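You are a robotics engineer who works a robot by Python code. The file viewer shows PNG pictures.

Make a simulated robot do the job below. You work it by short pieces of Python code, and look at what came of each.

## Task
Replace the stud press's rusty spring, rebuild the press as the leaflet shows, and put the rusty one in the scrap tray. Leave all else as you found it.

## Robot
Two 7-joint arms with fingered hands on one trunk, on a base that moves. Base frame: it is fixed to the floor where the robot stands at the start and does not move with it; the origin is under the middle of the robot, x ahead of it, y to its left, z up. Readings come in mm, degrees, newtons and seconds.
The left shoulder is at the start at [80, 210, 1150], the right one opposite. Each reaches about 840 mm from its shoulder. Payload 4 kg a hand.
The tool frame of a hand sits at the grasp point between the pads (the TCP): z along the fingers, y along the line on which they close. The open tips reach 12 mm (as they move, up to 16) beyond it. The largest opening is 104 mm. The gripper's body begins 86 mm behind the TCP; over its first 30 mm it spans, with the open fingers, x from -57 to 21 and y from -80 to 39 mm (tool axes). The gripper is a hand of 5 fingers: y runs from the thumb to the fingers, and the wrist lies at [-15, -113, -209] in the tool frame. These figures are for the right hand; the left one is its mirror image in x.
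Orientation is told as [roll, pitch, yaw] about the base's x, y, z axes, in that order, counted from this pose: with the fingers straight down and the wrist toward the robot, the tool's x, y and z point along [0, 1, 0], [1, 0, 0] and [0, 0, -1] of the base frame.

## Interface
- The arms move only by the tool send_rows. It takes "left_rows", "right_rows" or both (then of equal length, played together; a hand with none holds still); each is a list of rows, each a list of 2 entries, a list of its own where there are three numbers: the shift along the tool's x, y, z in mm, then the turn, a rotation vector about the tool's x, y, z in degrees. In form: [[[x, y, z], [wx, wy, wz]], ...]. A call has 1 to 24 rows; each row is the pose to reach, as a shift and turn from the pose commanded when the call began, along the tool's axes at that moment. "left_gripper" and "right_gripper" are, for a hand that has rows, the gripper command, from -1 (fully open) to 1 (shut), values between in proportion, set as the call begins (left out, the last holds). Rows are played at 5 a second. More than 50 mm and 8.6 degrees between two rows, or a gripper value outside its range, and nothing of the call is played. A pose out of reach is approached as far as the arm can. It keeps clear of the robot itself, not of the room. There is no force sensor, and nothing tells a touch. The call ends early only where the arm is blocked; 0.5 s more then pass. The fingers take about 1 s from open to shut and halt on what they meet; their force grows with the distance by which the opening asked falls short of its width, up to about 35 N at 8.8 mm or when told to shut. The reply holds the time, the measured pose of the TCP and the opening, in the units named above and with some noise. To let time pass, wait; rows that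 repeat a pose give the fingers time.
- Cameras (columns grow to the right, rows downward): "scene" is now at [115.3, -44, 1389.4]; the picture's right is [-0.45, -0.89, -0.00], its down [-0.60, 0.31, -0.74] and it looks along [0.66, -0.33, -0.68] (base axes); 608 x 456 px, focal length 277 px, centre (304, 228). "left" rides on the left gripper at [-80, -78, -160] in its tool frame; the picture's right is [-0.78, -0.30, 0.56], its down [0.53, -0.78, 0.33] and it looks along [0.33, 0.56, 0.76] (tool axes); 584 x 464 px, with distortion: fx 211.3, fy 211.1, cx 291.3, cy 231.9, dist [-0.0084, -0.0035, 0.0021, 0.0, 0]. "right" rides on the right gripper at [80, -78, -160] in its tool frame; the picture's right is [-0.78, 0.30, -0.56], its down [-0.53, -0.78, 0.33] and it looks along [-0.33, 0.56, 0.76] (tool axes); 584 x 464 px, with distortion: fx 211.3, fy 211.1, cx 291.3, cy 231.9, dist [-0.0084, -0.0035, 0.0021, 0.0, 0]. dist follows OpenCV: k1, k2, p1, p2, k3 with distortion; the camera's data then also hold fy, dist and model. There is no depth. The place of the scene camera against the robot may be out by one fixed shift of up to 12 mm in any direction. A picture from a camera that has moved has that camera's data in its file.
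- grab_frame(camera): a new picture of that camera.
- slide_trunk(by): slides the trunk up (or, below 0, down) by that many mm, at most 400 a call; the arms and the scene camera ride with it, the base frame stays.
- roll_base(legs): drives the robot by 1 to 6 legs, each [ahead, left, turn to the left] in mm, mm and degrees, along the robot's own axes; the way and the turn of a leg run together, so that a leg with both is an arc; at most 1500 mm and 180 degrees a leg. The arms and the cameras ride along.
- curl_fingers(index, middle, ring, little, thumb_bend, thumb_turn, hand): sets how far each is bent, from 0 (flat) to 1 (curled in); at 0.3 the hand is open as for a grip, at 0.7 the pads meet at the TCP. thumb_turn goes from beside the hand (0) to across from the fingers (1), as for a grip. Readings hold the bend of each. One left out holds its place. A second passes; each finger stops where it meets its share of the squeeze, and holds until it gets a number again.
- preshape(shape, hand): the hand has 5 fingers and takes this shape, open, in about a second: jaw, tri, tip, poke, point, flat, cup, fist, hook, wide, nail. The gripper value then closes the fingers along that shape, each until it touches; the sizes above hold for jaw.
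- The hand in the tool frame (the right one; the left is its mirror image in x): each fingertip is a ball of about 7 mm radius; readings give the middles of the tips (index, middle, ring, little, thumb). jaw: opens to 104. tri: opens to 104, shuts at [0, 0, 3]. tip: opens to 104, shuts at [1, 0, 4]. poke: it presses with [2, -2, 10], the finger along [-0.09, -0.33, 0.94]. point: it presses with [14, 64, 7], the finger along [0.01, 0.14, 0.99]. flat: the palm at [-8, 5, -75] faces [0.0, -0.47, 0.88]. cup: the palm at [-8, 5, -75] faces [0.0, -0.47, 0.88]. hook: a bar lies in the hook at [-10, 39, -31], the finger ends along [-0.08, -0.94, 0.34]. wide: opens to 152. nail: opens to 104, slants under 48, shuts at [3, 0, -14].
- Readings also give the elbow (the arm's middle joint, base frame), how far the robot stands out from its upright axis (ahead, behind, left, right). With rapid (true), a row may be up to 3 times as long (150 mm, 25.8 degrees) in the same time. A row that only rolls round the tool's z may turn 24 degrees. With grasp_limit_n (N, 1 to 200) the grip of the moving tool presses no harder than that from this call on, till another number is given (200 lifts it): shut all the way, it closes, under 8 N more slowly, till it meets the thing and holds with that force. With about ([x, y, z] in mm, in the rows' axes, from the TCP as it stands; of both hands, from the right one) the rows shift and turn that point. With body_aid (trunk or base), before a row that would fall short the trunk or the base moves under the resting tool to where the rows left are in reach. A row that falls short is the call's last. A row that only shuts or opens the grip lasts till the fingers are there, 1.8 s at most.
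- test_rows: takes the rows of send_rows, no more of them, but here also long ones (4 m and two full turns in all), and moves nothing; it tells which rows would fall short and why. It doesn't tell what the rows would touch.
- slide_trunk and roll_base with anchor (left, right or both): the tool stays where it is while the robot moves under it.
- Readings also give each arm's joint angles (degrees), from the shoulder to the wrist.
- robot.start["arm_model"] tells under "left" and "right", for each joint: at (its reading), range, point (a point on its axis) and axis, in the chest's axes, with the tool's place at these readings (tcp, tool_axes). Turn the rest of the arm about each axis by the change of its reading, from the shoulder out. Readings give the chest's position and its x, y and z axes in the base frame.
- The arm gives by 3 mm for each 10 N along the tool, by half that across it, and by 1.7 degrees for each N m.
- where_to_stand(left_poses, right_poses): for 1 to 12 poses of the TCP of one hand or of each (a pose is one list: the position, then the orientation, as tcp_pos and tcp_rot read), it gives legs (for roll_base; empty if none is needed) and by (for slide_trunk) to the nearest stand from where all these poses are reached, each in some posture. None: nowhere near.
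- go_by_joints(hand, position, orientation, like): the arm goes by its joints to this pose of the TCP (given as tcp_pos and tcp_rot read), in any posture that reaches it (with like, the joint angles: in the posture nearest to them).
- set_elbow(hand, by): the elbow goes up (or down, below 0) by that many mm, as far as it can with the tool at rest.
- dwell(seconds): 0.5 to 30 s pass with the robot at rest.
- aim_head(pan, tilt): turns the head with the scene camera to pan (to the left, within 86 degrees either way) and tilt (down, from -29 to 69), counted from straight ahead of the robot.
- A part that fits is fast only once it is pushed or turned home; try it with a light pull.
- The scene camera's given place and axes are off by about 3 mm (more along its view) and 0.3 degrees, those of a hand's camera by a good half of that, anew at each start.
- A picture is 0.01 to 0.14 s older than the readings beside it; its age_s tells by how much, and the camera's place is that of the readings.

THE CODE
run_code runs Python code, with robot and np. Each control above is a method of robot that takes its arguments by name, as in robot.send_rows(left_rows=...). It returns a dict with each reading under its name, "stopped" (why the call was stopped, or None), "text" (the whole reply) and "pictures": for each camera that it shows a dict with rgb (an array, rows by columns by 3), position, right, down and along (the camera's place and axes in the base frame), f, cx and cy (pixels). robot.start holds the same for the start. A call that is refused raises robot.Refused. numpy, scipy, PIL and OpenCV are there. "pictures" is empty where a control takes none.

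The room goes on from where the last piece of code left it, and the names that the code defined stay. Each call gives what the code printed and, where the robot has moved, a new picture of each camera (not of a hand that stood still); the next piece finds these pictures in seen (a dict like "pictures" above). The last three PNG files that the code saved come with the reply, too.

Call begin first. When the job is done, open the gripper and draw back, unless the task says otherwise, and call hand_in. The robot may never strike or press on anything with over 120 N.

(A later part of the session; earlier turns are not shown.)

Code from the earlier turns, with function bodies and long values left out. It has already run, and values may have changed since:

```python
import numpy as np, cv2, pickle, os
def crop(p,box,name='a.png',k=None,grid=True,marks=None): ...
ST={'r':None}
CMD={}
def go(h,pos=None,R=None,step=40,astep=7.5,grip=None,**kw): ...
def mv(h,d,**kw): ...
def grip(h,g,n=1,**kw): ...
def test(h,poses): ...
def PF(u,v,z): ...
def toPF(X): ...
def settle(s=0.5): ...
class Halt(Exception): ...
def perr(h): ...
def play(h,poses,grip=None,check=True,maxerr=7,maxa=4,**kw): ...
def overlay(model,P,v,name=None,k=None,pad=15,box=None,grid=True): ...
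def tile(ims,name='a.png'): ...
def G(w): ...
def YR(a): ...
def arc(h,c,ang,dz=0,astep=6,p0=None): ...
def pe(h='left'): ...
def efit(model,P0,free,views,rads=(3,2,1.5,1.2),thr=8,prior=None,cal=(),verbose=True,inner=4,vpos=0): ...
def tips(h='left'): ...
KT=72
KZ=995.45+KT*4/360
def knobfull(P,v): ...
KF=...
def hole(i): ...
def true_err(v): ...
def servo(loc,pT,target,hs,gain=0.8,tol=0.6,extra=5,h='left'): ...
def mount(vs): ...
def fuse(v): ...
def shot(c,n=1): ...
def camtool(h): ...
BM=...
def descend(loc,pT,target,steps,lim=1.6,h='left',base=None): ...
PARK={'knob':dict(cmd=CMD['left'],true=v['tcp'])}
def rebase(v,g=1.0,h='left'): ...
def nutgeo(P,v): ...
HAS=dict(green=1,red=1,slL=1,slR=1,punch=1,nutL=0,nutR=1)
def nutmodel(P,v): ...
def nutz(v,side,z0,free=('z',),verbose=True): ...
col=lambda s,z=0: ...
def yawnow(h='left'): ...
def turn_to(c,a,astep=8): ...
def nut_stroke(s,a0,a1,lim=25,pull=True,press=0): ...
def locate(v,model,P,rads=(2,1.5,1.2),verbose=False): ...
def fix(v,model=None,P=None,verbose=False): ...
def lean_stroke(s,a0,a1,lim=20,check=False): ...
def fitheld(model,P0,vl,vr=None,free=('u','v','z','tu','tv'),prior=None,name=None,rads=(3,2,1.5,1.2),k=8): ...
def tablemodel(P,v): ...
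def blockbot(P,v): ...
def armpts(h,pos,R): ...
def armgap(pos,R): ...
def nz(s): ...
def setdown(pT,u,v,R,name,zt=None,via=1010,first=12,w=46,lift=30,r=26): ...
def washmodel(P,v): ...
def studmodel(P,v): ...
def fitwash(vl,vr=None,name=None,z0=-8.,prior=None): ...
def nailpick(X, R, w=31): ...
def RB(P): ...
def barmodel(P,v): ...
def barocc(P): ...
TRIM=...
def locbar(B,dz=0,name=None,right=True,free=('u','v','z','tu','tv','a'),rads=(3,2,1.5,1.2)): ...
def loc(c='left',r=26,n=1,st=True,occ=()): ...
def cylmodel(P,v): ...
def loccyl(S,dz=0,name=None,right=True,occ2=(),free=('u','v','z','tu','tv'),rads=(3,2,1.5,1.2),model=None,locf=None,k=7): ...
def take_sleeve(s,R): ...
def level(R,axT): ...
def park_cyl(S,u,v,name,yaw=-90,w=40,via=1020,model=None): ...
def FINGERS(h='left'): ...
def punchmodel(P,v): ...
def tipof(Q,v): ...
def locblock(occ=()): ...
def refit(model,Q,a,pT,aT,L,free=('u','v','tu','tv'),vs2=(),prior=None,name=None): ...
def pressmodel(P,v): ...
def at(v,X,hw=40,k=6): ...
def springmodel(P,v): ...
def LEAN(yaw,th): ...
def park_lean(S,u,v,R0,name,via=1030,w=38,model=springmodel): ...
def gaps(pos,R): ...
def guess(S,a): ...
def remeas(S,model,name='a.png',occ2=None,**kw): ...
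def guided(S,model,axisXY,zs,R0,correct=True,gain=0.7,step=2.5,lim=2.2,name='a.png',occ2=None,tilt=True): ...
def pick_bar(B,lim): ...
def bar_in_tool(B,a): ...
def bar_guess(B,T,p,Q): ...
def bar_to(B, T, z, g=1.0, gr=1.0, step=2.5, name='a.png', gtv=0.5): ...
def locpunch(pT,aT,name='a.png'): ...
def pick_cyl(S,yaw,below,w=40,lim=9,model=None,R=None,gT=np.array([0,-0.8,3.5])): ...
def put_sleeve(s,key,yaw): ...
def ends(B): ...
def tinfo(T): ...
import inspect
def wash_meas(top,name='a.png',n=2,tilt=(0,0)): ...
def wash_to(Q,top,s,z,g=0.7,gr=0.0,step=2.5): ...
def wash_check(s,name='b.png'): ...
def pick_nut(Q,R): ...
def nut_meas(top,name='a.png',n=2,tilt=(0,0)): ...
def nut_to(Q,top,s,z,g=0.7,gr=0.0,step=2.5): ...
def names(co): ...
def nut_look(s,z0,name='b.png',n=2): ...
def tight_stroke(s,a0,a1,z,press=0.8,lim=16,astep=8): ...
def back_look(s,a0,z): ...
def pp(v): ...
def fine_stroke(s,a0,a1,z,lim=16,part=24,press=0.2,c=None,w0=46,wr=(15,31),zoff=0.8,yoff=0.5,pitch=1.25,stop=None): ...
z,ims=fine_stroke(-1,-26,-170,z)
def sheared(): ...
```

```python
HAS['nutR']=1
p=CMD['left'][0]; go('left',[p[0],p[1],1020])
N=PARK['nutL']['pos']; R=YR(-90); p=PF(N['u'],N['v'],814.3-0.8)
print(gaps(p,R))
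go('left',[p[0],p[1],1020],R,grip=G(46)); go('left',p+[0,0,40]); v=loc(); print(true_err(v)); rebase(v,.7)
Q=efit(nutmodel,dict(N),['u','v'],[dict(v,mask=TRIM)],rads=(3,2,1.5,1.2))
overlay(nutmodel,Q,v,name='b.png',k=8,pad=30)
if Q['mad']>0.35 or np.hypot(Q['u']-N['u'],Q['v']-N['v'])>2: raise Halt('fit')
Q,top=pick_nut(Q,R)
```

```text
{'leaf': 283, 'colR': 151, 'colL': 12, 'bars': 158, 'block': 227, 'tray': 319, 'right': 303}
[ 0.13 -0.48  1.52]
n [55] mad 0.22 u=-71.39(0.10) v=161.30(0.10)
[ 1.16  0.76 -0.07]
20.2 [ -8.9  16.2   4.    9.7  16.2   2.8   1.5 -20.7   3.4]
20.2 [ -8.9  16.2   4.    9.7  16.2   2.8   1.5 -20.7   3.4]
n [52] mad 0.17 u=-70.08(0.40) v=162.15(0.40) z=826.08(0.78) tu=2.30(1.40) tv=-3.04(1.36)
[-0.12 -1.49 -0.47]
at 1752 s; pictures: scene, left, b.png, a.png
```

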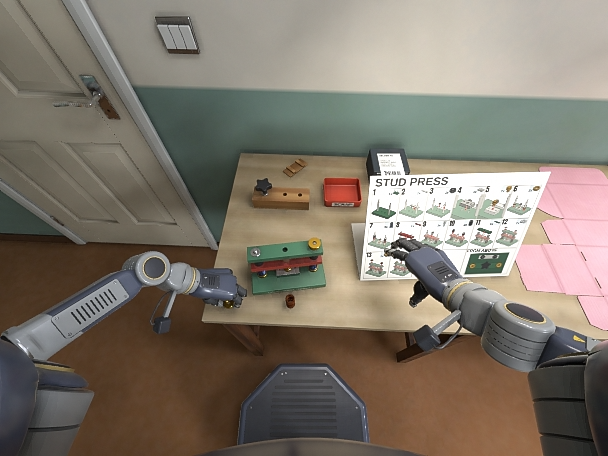

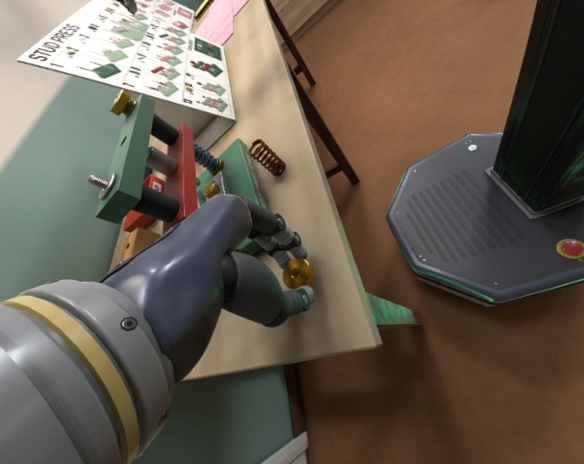

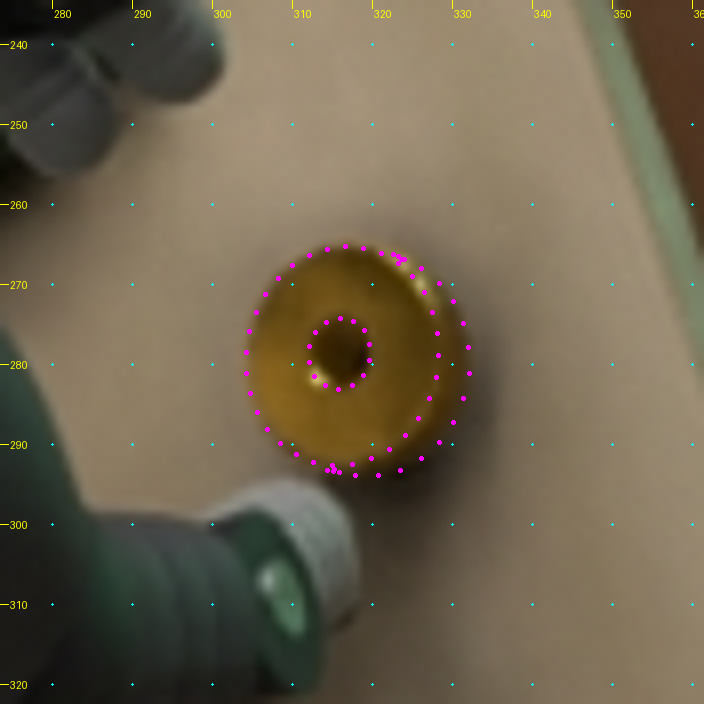

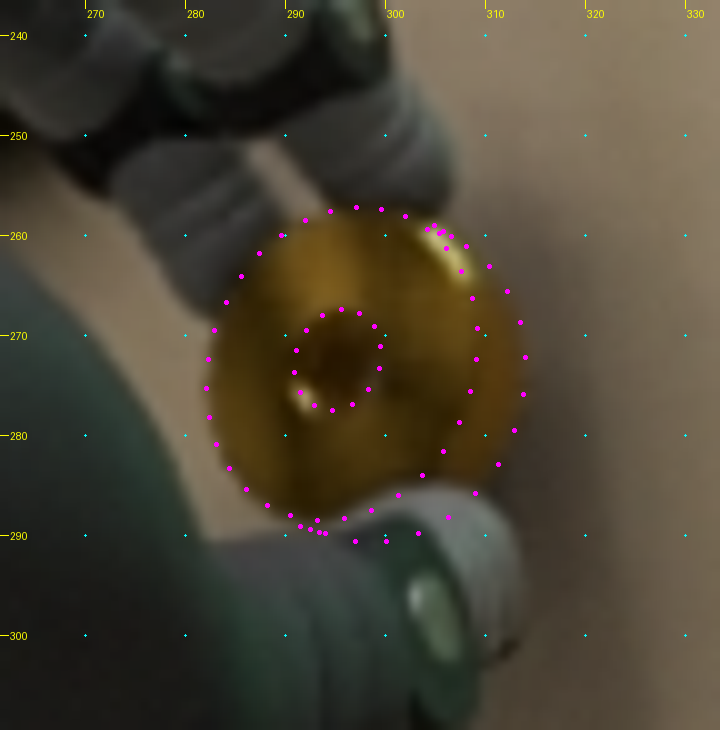

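```python
p=CMD['left'][0]; go('left',[p[0],p[1],1010],step=25)
R=YR(-20); q=col(1,988)-R@top; print(gaps(q,R))
go('left',[q[0],q[1],1010],R,step=30,astep=6); go('left',q,step=10)
Q,top=nut_meas(top)
Q,top=nut_to(Q,top,1,982,g=0.8,gr=0.5)
```

```text
{'leaf': 227, 'colR': 100, 'colL': 13, 'bars': 209, 'block': 190, 'tray': 259, 'right': 177}
nut 1.38 69.69 986.10 tu1.2 tv1.2 mad0.24 in tool [-0.13 -1.4  -0.04] te [ 1.29 -0.28 -1.47] w 19.6
nut 0.62 70.06 982.36 tu0.5 tv0.3 mad0.25 in tool [ 0.04 -1.17  0.41] te [ 1.35 -0.23 -0.66] w 19.6
at 1760 s; pictures: scene, left, a.png
```

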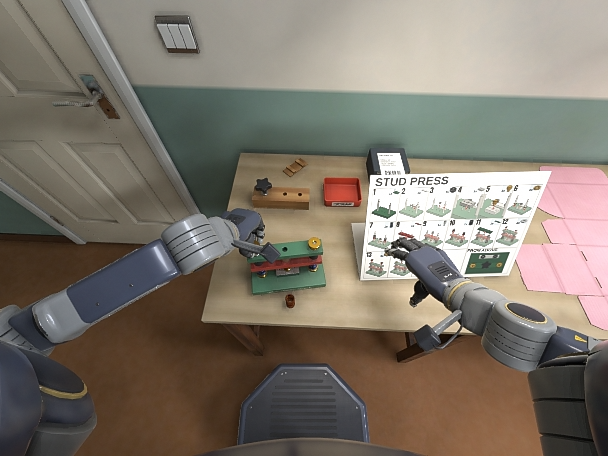

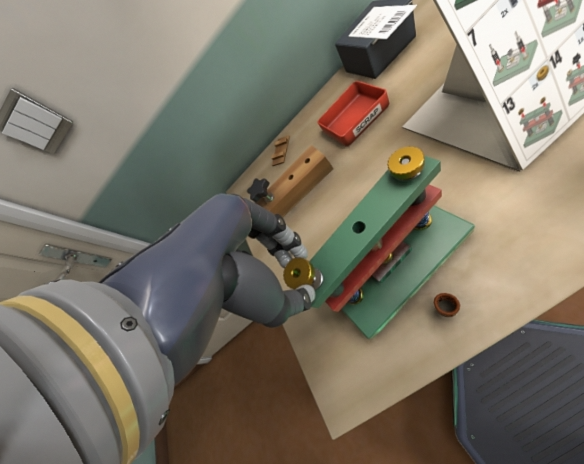

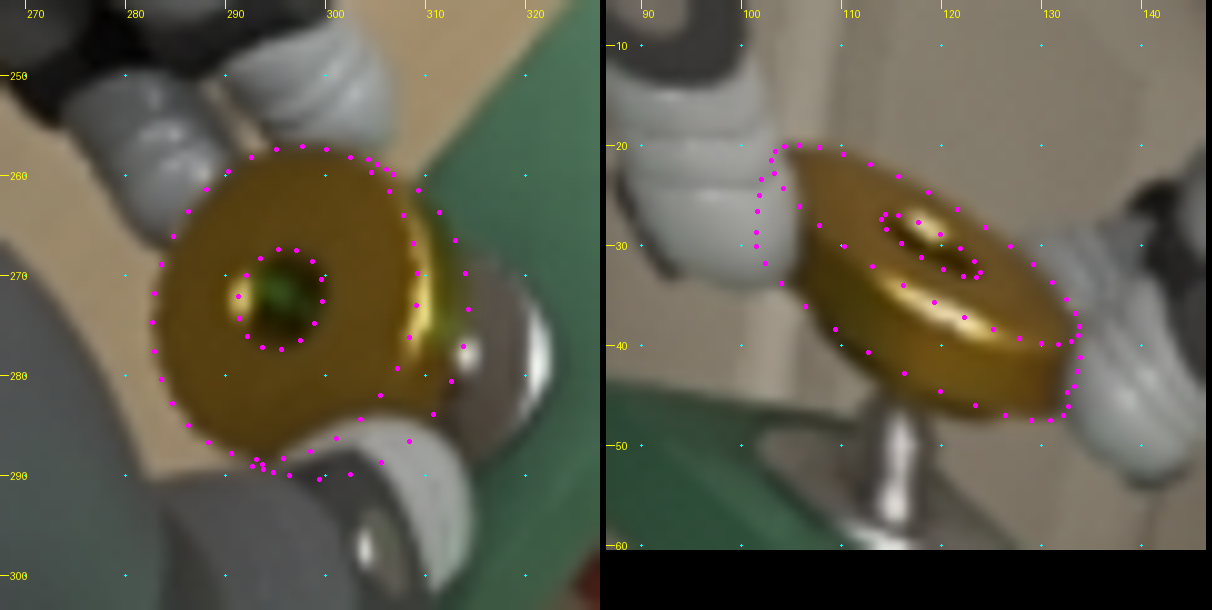

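```python
Q,top=nut_to(Q,top,1,980.3,g=0.6,gr=0.3)
for i in range(3):
    if np.hypot(Q['u'],Q['v']-70)<0.7: break
    Q,top=nut_to(Q,top,1,980,g=0.6)
for z in (977.5,974.5,972):
    Q,top=nut_to(Q,top,1,z,g=0.4)
    if Q['z']-z>1.5: print('stall'); break
```

```text
nut -0.54 69.57 980.85 tu0.2 tv0.5 mad0.20 in tool [-0.12 -1.35  0.1 ] te [ 0.8  -0.59 -0.42] w 19.6
nut -0.22 70.97 978.04 tu0.1 tv0.2 mad0.22 in tool [-0.13 -1.44  0.05] te [0.99 0.61 0.06] w 19.6
nut -0.08 70.07 974.03 tu0.5 tv0.6 mad0.19 in tool [-0.03 -1.32 -0.04] te [ 0.91  0.05 -0.5 ] w 20.1
nut 0.02 69.46 971.55 tu1.5 tv-1.0 mad0.31 in tool [-0.15 -1.59  0.17] te [ 1.26 -0.51 -0.74] w 20.1
at 1764 s; pictures: scene, left, a.png
```

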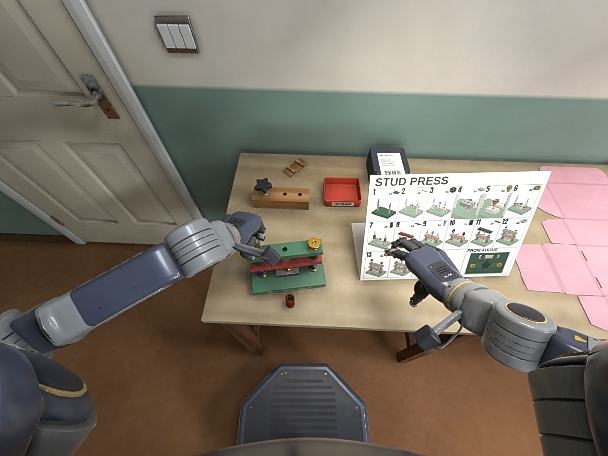

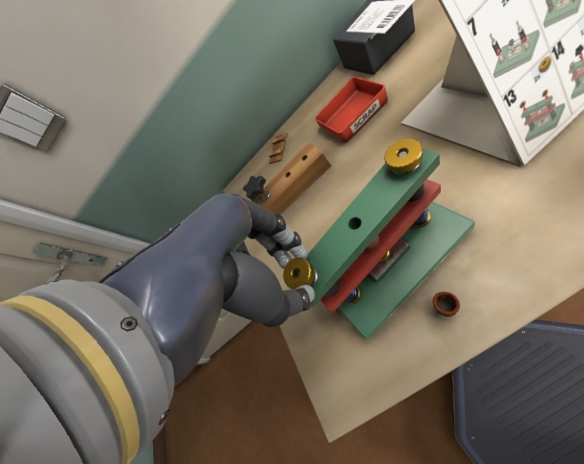

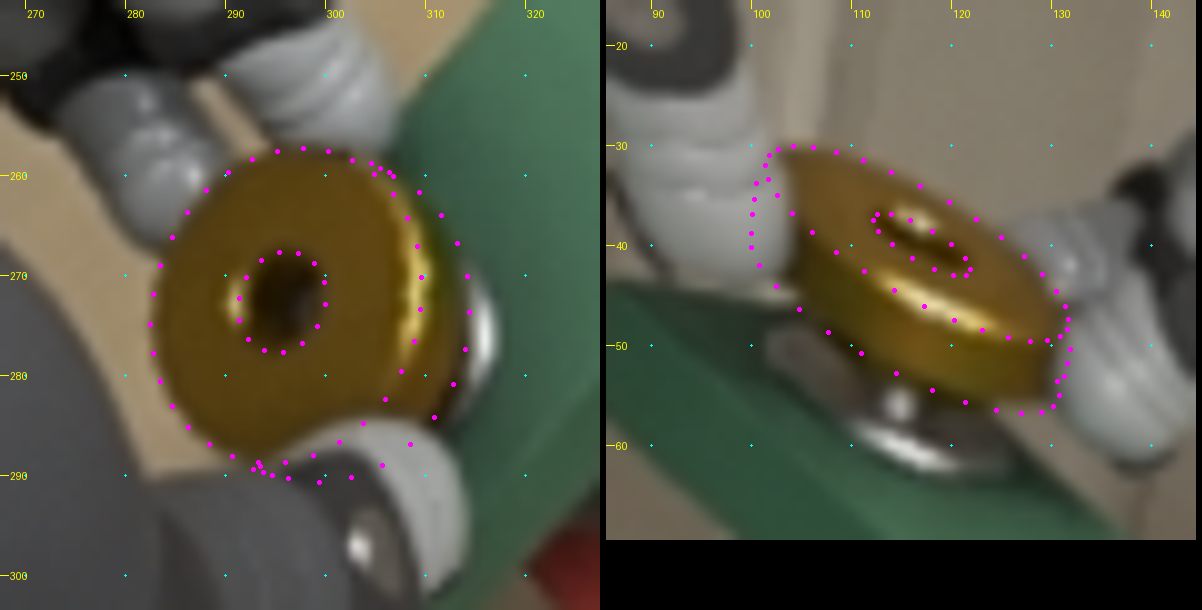

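```python
mv('left',[0,0,-1.5])
play('left',arc('left',col(1),-144,dz=-144*1.25/360,astep=6)); print(pe(),perr('left')[1],ST['r']['left_grip_width'])
Qn=back_look(1,-20,971.3)
z=971.3
for i in range(2): z=tight_stroke(1,-20,-164,z,press=1.0)
print('expect',z); Qn=back_look(1,-20,z)
```

```text
[0.35 0.15 1.32] [-0.36  0.18 -0.01] 19.7
nut -0.09 69.54 971.46 mad0.22 axis fixed L 971.45 R 971.30 te [ 0.76 -0.52 -2.06]
stroke z971.30 w 20.9->20.7 err [ 0.42 -0.34  0.2 ] [ 0.11 -0.2  -0.41] tips [-9.1  8.2 -0.2]
stroke z970.80 w 22.3->20.9 err [0.4  0.17 0.5 ] [-0.2  -0.11 -0.51] tips [-9.3  8.7 -1.1]
expect 970.3
nut 0.16 69.88 970.33 mad0.19 axis fixed L 970.49 R 970.38 te [-0.09  0.09  0.13]
at 1799 s; pictures: scene, left, b.png
```

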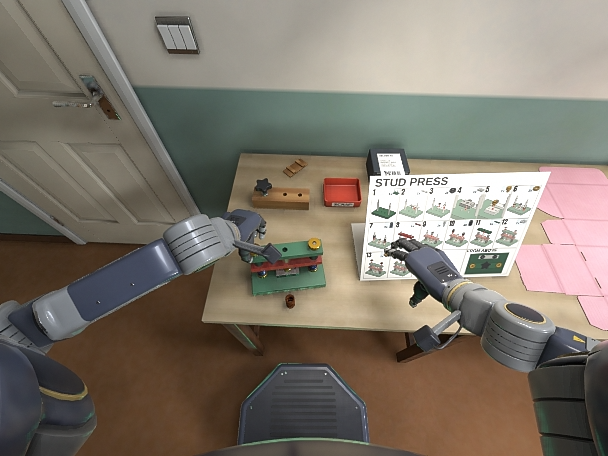

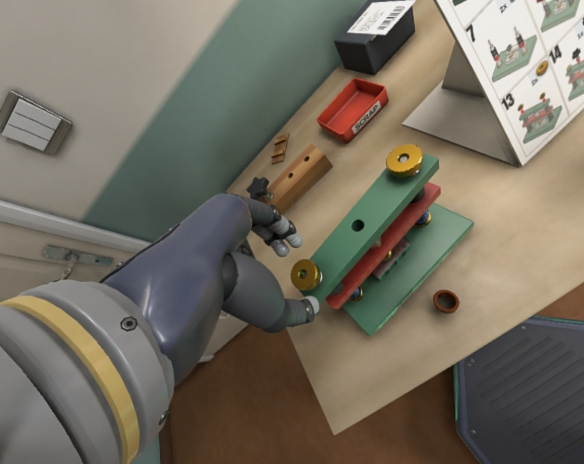

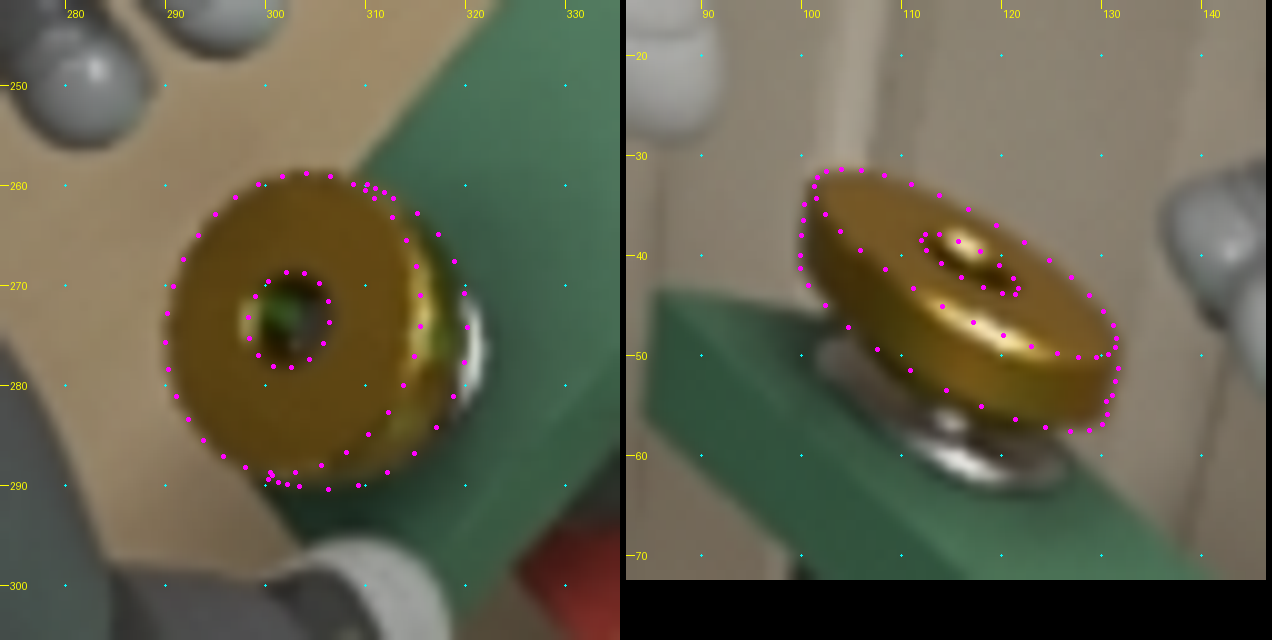

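```python
z=970.35
for i in range(5): z=tight_stroke(1,-20,-164,z,press=0.3)
print('expect',z); Qn=back_look(1,-20,z)
def sheared():
    t=tips(); e=pe(); s=abs(t[4,0])>4.5 or np.hypot(*e[:2])>3.0
    if s: print('     pe',e,'tips',t[[0,1,4],:2].ravel())
    return s
z,ims=fine_stroke(1,-20,-164,z,part=24,stop=sheared)
```

```text
stroke z970.35 w 19.8->19.4 err [ 0.54 -0.41  0.65] [-0.3   0.08 -0.11] tips [-9.8  8.3 -1.9]
stroke z969.85 w 25.6->21.6 err [0.8  0.67 0.65] [-0.41  0.18 -0.31] tips [-7.4 10.3 -0.2]
stroke z969.35 w 22.0->20.6 err [ 0.54 -0.41 -0.05] [-0.19 -0.21 -0.61] tips [-9.3  8.6 -0.5]
stroke z968.85 w 19.7->18.8 err [1.05 0.01 0.65] [-0.31  0.28 -0.21] tips [-10.3  10.1   1. ]
stroke z968.35 w 21.5->20.1 err [-0.09 -0.36  0.95] [-0.3  -0.01 -0.31] tips [-8.5  9.8  0.5]
expect 967.85
nut -0.38 69.38 968.13 mad0.23 axis fixed L 968.09 R 967.82 te [ 1.26 -0.32  0.93]
 start w 24.4 [-9.   9.   0.8] [0.5  1.55 0.37]
  yaw -44 z967.77 w 21.9 yawerr -0.01 tips x [-7.4  9.1 -2.6] press [-1.19 -0.71 -0.11]
  yaw -68 z967.68 w 21.2 yawerr -0.51 tips x [-7.4  9.1 -0.9] press [-1.12 -0.28 -0.07]
  yaw -92 z967.60 w 21.6 yawerr -0.41 tips x [-7.4  9.1 -0.1] press [-1.1  -0.51 -0.11]
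  yaw -116 z967.52 w 21.6 yawerr -0.31 tips x [-7.4  8.6 -0.1] press [-1.03 -0.3  -0.09]
  yaw -140 z967.43 w 21.6 yawerr -0.31 tips x [-7.4  9.3  0. ] press [ 0.48  0.65 -0.08]
  yaw -164 z967.35 w 21.6 yawerr -0.41 tips x [-7.4  9.3  0. ] press [ 0.36  0.6  -0.09]
at 1863 s; pictures: scene, left, b.png
```

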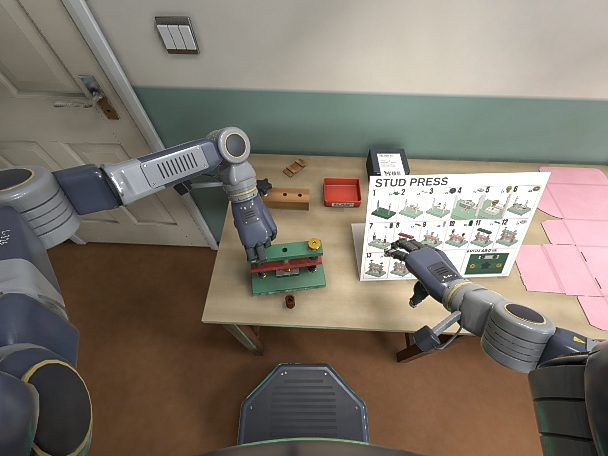

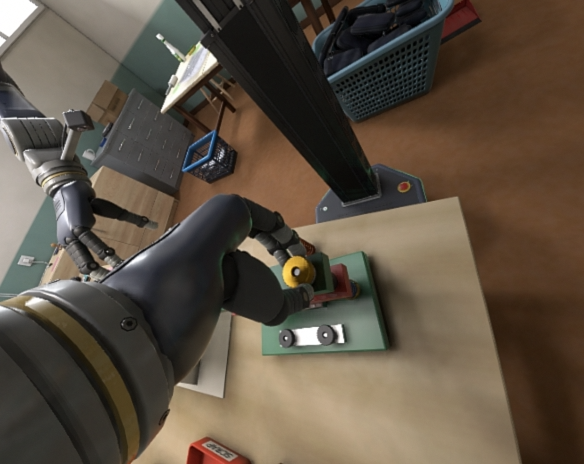

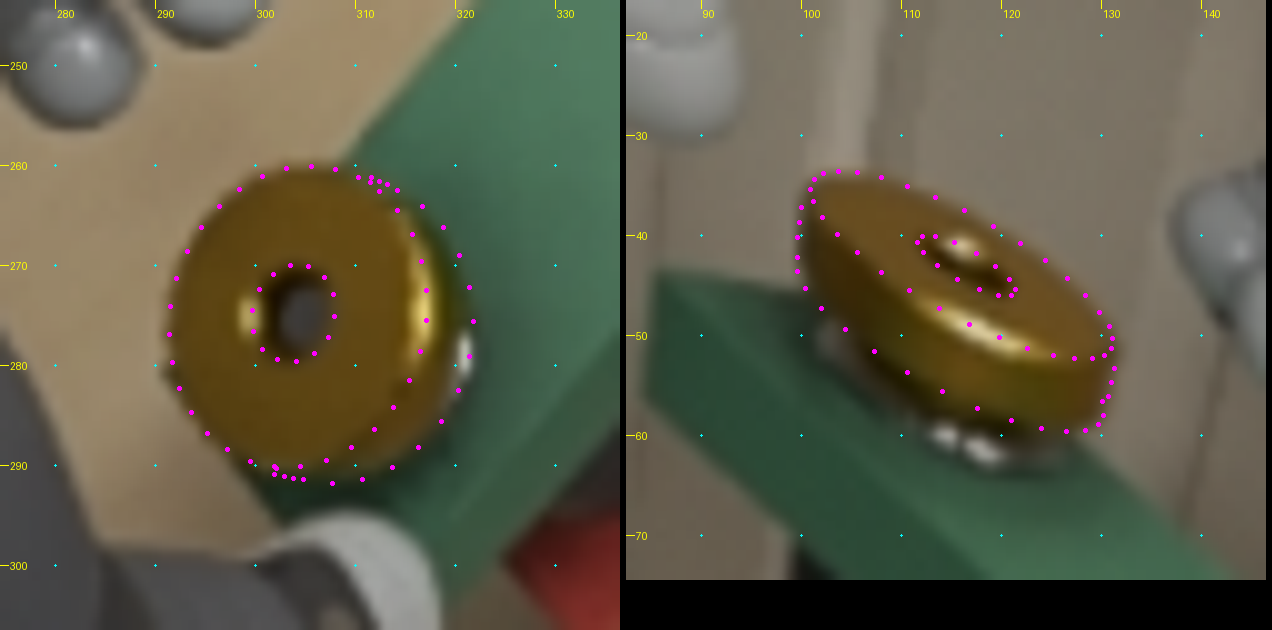

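```python
Qn=back_look(1,-20,z)
z,ims=fine_stroke(1,-20,-164,z,part=12,lim=20,stop=sheared)
tile([crop(x,(275,248,325,298),name=None,k=3,grid=False) for x in ims],'a.png')
```

```text
nut -0.17 69.45 967.52 mad0.22 axis fixed L 967.74 R 967.33 te [ 0.08 -1.17 -1.43]
 start w 21.9 [-9.1  8.5 -0.4] [0.22 2.15 0.37]
  yaw -32 z967.31 w 20.7 yawerr -0.11 tips x [-7.9  9.5 -2. ] press [-0.01 -0.04  0.01]
  yaw -44 z967.27 w 20.8 yawerr -0.11 tips x [-9.1  8.2 -1. ] press [ 0.01 -0.19  0.04]
  yaw -56 z967.22 w 21.1 yawerr -0.11 tips x [-8.9  8.2  0.1] press [ 0.09  0.02 -0.03]
  yaw -68 z967.18 w 21.1 yawerr -0.21 tips x [-8.9  8.2  0.1] press [ 0.02 -0.16  0.08]
  yaw -80 z967.14 w 21.1 yawerr -0.31 tips x [-9.3  8.2  0.1] press [-0.02 -0.25  0.01]
  yaw -92 z967.10 w 21.1 yawerr -0.11 tips x [-9.3  8.2  0.1] press [ 0.11  0.07 -0.01]
  yaw -104 z967.06 w 21.2 yawerr -0.21 tips x [-9.3  8.2  0.1] press [ 0.37 -0.49 -0.03]
  yaw -116 z967.02 w 21.2 yawerr -0.11 tips x [-9.3  8.2  0.1] press [ 0.42 -0.24 -0.01]
  yaw -128 z966.98 w 21.1 yawerr -0.11 tips x [-9.   9.8  0.1] press [ 0.36 -0.62 -0.04]
  yaw -140 z966.93 w 21.2 yawerr -0.51 tips x [-7.5  9.8 -0.2] press [ 0.29 -0.62 -0.08]
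  yaw -152 z966.89 w 20.8 yawerr -0.01 tips x [-7.5  9.8  0. ] press [ 0.42 -0.6  -0.02]
  yaw -164 z966.85 w 20.7 yawerr -0.21 tips x [-7.5  9.8 -1.7] press [-0.07 -0.51  0.01]
at 1882 s; pictures: scene, b.png
```

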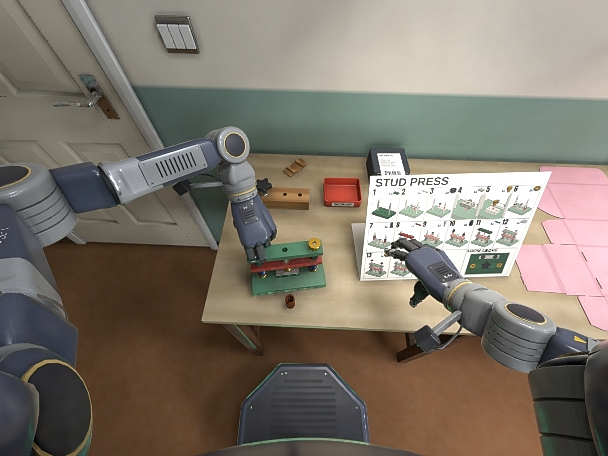

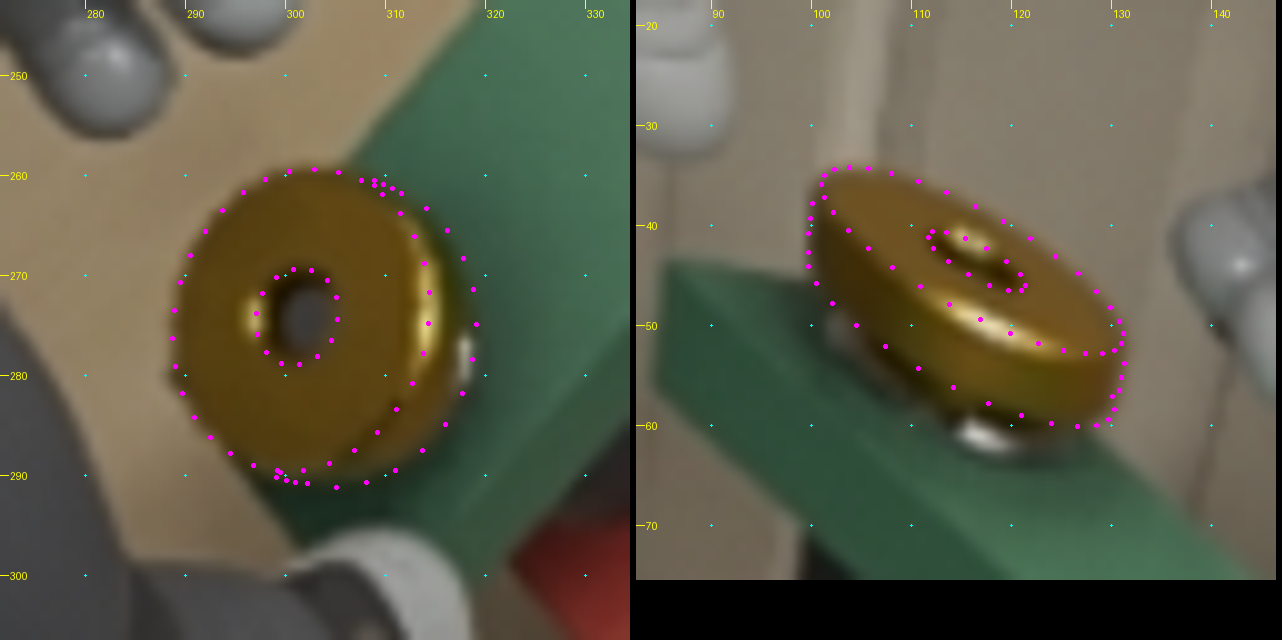

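```python
Qn=back_look(1,-20,z)
def sheared():
    t=tips(); e=pe(); s=abs(t[4,0])>4.3 or np.hypot(*e[:2])>2.6 or perr('left')[1][2]>0.35
    print('     pe',e,'tips',t[[0,1,4],:2].ravel())
    return s
z,ims=fine_stroke(1,-20,-116,z,part=6,lim=28,stop=sheared)
```

```text
nut -0.15 69.49 967.07 mad0.26 axis fixed L 967.42 R 966.84 te [ 0.58 -0.85  1.56]
 start w 21.3 [-8.4  8.9 -0.5] [0.37 1.61 0.23]
  yaw -26 z966.83 w 21.3 yawerr -0.11 tips x [-8.   8.3 -1.9] press [-0.02 -0.32  0.01]
     pe [0.33 0.96 1.47] tips [ -8.   18.    8.3  16.1  -1.9 -19.1]
  yaw -32 z966.81 w 21.3 yawerr -0.01 tips x [-7.2  8.3 -1.9] press [0.08 0.05 0.06]
     pe [-0.7   1.59  1.79] tips [ -7.2  17.6   8.3  16.1  -1.9 -19.1]
  yaw -38 z966.79 w 21.4 yawerr 0.19 tips x [-7.2  8.3 -1.9] press [ 0.07 -0.04  0.05]
     pe [-0.65  1.53  1.91] tips [ -7.2  17.6   8.3  16.1  -1.9 -19.1]
  yaw -44 z966.77 w 20.4 yawerr -0.01 tips x [-9.6  8.3 -0.7] press [-0.02 -0.05  0.01]
     pe [-0.49  1.5   2.03] tips [ -9.6  17.6   8.3  16.1  -0.7 -18.6]
  yaw -50 z966.75 w 20.1 yawerr -0.11 tips x [-9.6  8.3 -0.1] press [-0.29 -0.28 -0.07]
     pe [-0.58  1.19  2.05] tips [ -9.6  17.6   8.3  16.1  -0.1 -18.6]
  yaw -56 z966.73 w 20.0 yawerr 0.09 tips x [-9.6  8.3 -0.1] press [-0.27 -1.   -0.03]
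     pe [-0.54  1.23  2.08] tips [ -9.6  17.6   8.3  16.1  -0.1 -18.6]
  yaw -62 z966.70 w 19.9 yawerr -0.01 tips x [-9.6 10.8 -2.2] press [-0.28 -0.81 -0.06]
     pe [-0.59  1.23  2.  ] tips [ -9.6  17.6  10.8  16.   -2.2 -18.7]
  yaw -68 z966.68 w 19.8 yawerr -0.11 tips x [-9.6 10.8 -2.2] press [-0.28 -0.53 -0.02]
     pe [-0.49  1.47  2.12] tips [ -9.6  17.6  10.8  16.   -2.2 -18.7]
  yaw -74 z966.66 w 19.8 yawerr -0.01 tips x [-9.6 10.8 -1.8] press [-0.16 -0.9  -0.06]
     pe [-0.3   1.31  2.04] tips [ -9.6  17.6  10.8  16.   -1.8 -19. ]
  yaw -80 z966.64 w 19.8 yawerr 0.09 tips x [-9.6 10.8 -1.8] press [ 0.22 -0.59 -0.07]
     pe [0.03 0.57 2.06] tips [ -9.6  17.6  10.8  16.   -1.8 -19. ]
  yaw -86 z966.62 w 19.9 yawerr 0.19 tips x [-9.2 10.8 -2.3] press [ 0.23 -0.55 -0.02]
     pe [0.22 0.4  2.08] tips [ -9.2  16.8  10.8  16.   -2.3 -19. ]
  yaw -92 z966.60 w 20.3 yawerr -0.01 tips x [-9.2 10.8 -1.6] press [1.52 0.24 0.06]
     pe [-0.14  0.41  2.2 ] tips [ -9.2  16.8  10.8  16.   -1.6 -19.4]
  yaw -98 z966.58 w 20.4 yawerr -0.01 tips x [-9.2 10.8 -1.2] press [1.41 0.04 0.15]
     pe [0.21 0.48 2.02] tips [ -9.2  16.8  10.8  16.   -1.2 -19.4]
  yaw -104 z966.56 w 20.3 yawerr 0.39 tips x [-7.5 10.5  1.7] press [1.47 0.26 0.14]
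     pe [0.98 0.43 2.54] tips [ -7.5  17.5  10.5  15.1   1.7 -18.6]
stop
at 1899 s; pictures: scene, left, b.png
```

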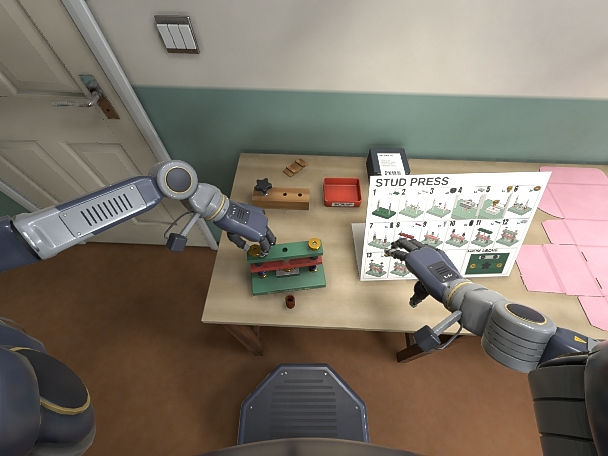

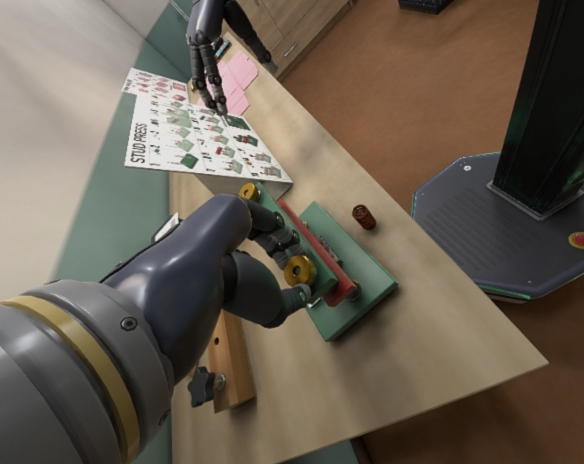

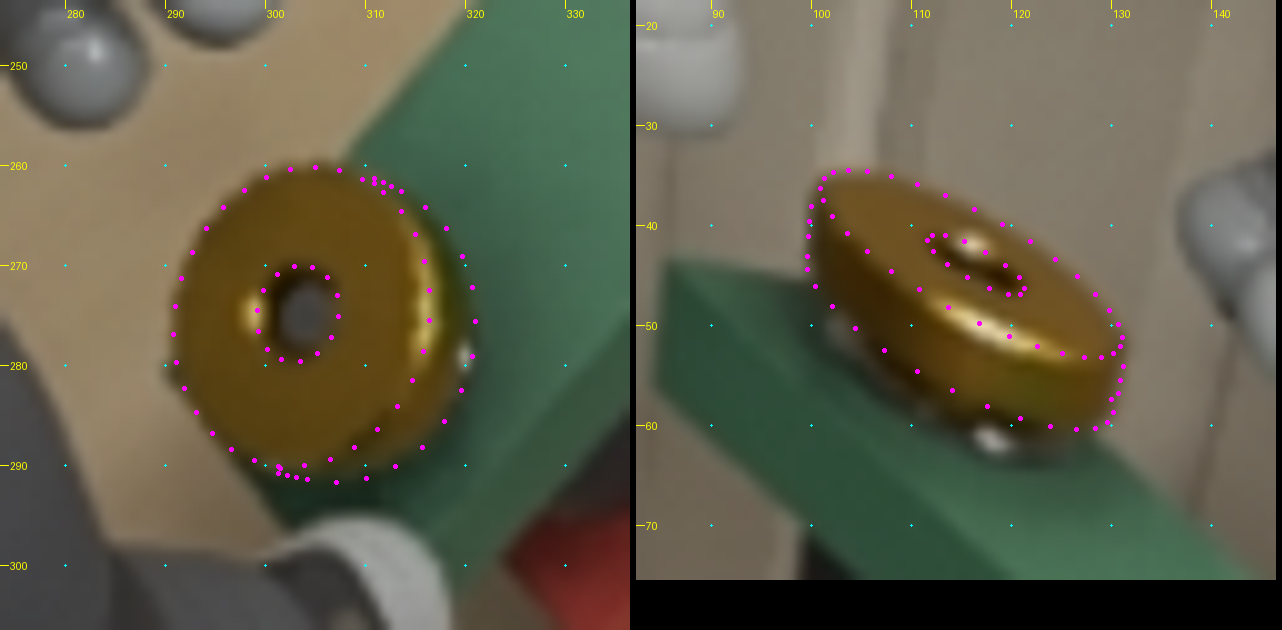

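```python
for i in range(5):
    play('left',arc('left',col(1),-4,astep=4),maxa=8); t=tips(); e=pe()
    print('yaw %.0f w %.1f yawerr %.2f'%(yawnow(),ST['r']['left_grip_width'],perr('left')[1][2]),'pe',e,'tips',t[[0,1,4],:2].ravel())
    if abs(t[4,0])>5.5 or np.hypot(*e[:2])>2.8: break
grip('left',G(52),n=3); print(pe(),perr('left')[1])
Qn=back_look(1,-20,966.8); print(pp(shot('right')), pp(shot('left')))
```

```text
yaw -108 w 20.4 yawerr 0.19 pe [1.91 0.11 0.04] tips [ -7.5  17.5   9.1  15.2   1.7 -18.6]
yaw -112 w 20.0 yawerr 0.39 pe [ 2.45 -0.29  0.14] tips [ -7.5  17.5   9.1  15.2  -0.5 -18.6]
yaw -116 w 20.0 yawerr 0.29 pe [ 3.6  -1.59  1.64] tips [ -7.5  17.5   9.1  15.2  -0.5 -18.6]
[0.16 0.38 0.94] [-0.49 -0.12 -0.21]
nut 0.16 69.75 966.71 mad0.22 axis fixed L 967.20 R 966.63 te [-1.   -0.39  0.2 ]
[0.12 2.41 0.19] [-0.01  0.79  0.03]
at 1907 s; pictures: scene, left, b.png
```

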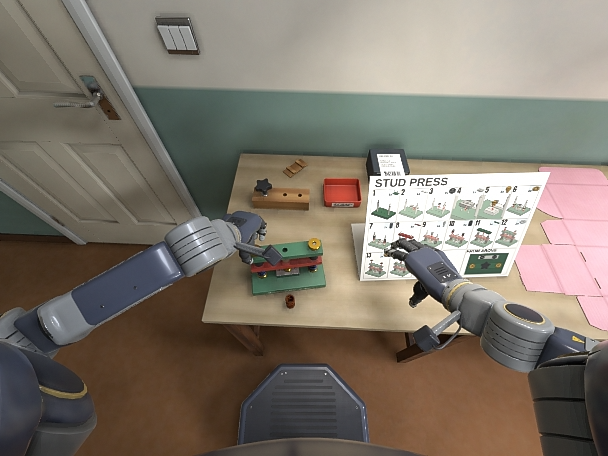

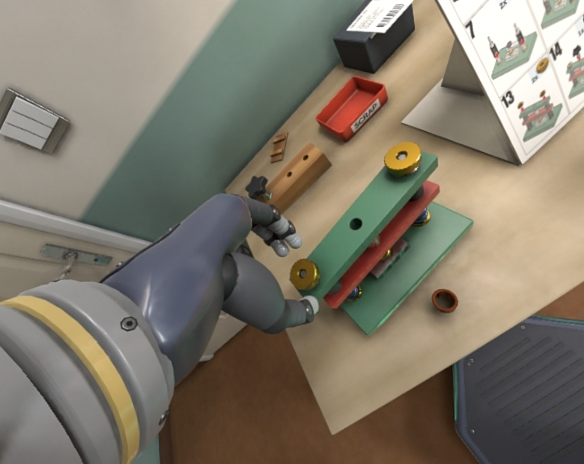

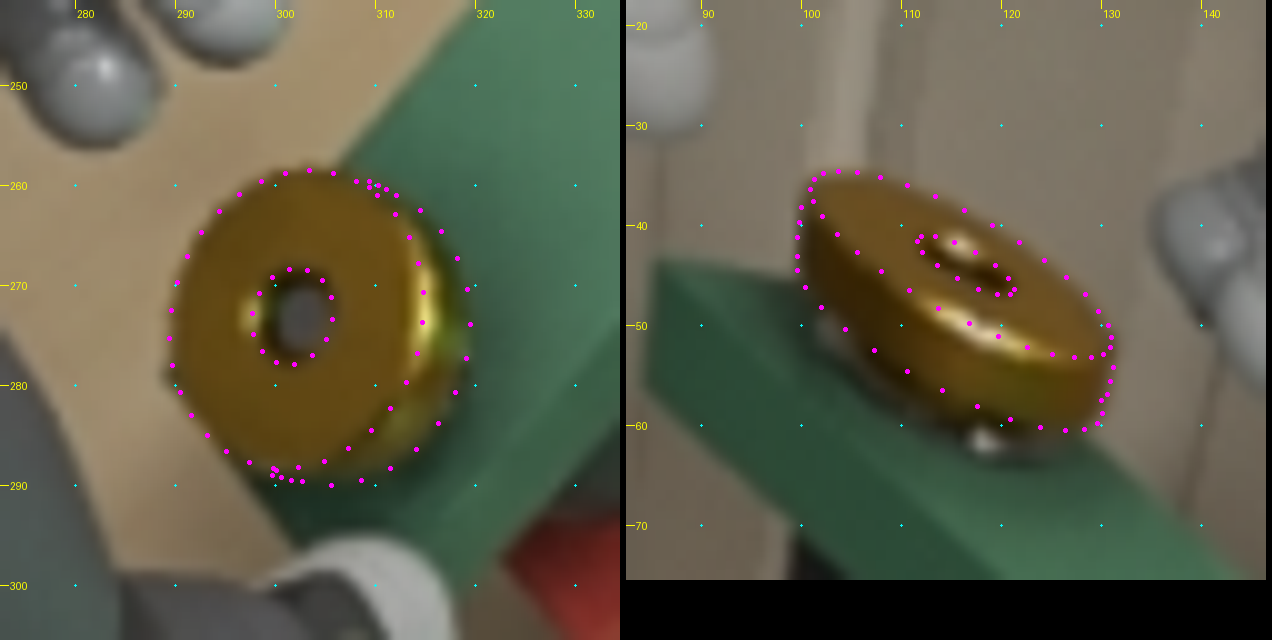

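```python
HAS['nutL']=1
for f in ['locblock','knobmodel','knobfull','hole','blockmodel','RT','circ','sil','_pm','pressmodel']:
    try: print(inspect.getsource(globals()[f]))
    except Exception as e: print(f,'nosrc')
print(KF,BM,hole(1),toPF(hole(1)),toPF(PARK['knob']['cmd'][0]),toPF(PARK['knob']['true'][0]),KZ,KT)
```

```text
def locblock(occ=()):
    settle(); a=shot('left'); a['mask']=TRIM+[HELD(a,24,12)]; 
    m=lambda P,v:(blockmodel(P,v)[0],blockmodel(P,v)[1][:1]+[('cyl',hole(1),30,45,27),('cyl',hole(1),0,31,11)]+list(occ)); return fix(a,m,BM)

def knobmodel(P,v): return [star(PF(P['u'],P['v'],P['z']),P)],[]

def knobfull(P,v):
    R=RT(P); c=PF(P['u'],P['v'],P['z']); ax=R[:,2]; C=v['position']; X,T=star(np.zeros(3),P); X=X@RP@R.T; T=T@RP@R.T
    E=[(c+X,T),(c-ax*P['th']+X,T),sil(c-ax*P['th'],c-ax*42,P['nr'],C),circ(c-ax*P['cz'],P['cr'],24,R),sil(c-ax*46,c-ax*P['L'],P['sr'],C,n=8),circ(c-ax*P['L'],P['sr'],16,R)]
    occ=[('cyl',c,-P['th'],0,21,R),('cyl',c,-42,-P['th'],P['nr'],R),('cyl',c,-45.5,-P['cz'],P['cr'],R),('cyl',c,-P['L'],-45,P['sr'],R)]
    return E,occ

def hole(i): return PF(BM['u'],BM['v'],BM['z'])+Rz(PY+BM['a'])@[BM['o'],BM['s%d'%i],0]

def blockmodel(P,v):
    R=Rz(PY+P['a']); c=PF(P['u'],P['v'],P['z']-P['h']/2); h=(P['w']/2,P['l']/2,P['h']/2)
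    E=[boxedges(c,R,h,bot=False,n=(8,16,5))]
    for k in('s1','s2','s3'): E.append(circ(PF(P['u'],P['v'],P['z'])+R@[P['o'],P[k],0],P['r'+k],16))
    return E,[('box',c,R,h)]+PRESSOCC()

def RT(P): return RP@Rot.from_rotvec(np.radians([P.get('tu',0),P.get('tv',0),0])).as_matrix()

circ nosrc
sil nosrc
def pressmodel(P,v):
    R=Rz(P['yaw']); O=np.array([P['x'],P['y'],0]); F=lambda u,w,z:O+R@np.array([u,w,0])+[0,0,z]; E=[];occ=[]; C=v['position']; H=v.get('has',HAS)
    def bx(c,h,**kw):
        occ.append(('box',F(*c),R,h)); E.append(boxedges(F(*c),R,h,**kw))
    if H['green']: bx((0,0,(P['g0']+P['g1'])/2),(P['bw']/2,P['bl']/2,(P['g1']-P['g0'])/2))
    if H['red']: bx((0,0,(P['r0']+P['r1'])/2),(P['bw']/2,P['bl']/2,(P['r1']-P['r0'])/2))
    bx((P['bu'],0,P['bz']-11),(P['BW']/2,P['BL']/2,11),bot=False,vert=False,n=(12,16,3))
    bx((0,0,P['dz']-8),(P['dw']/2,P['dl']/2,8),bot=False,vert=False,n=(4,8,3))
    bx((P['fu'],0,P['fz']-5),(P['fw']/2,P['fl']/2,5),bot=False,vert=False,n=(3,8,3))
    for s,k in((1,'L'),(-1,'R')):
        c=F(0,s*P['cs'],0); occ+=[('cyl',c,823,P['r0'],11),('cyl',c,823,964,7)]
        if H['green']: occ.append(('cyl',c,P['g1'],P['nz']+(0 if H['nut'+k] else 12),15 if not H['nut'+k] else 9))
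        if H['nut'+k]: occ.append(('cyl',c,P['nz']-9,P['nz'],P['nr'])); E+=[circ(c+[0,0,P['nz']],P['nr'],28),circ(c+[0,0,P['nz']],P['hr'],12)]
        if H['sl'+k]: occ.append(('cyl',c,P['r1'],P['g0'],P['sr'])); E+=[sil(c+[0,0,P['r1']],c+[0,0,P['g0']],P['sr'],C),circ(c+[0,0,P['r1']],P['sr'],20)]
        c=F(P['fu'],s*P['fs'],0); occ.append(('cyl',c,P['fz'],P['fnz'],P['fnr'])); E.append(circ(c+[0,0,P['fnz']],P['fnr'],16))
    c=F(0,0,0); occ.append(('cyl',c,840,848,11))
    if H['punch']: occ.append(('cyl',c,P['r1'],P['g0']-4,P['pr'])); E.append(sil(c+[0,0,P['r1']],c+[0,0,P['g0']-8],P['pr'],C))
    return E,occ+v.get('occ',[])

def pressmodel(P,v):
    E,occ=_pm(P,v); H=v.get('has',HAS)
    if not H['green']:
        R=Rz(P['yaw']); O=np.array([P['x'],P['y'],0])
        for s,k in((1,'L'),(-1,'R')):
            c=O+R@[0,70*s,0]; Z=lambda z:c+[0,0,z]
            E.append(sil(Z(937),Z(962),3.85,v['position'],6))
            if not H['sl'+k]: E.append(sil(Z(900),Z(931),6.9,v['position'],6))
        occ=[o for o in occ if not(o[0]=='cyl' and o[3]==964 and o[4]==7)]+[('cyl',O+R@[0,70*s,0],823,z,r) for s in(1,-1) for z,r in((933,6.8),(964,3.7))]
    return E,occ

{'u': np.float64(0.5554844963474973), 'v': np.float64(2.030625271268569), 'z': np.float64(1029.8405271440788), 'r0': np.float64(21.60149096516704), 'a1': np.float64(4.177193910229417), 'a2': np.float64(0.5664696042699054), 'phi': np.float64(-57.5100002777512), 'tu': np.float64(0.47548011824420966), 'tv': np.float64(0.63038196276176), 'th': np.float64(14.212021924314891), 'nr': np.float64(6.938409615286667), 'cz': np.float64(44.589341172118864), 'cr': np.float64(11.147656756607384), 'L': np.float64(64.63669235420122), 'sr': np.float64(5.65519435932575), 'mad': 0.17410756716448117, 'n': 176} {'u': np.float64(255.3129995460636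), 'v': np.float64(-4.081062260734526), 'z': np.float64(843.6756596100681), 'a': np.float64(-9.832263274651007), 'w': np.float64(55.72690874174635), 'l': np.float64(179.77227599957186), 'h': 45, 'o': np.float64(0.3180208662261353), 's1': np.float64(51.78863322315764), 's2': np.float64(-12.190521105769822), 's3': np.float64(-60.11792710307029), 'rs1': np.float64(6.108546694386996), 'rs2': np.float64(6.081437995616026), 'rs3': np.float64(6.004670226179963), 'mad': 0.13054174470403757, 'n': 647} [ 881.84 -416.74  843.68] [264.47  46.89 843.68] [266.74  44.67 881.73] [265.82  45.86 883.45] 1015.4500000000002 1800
at 1907 s; pictures: none, as the robot has not moved
```

```python
p=CMD['left'][0]; go('left',[p[0],p[1],1030])
R=YR(-30); tg=PF(264.5,46.9,883); print(gaps(tg,R)); print(test('left',[(tg+[0,0,147],R),(tg+[0,0,60],R),(tg,R)]))
go('left',tg+[0,0,147],R,grip=G(70)); go('left',tg+[0,0,40],step=25)
v=locblock(); print(true_err(v)); rebase(v,.7)
K=efit(knobfull,dict(KF,u=264.5,v=46.9,z=888.5,tu=0,tv=0,phi=-29),['u','v','z','phi'],[dict(v,mask=TRIM)],rads=(3,2,1.5,1.2),prior=dict(z=1))
overlay(knobfull,K,v,name='a.png',k=7,pad=25)
```

```text
{'leaf': 198, 'colR': 143, 'colL': 111, 'bars': 99, 'block': 40, 'tray': 134, 'right': 262}
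every row is in reach
left fingertips at the last pose, as now bent (base frame): [[898.0, -444.0, 880.0], [910.0, -432.0, 880.0], [893.0, -394.0, 940.0], [900.0, -386.0, 946.0], [859.0, -396.0, 881.0]]
[0.39 0.19 0.93]
n [65] mad 0.17 u=265.07(0.30) v=47.08(0.11) z=888.11(0.56) phi=-29.84(0.31)
at 1912 s; pictures: scene, left, a.png
```

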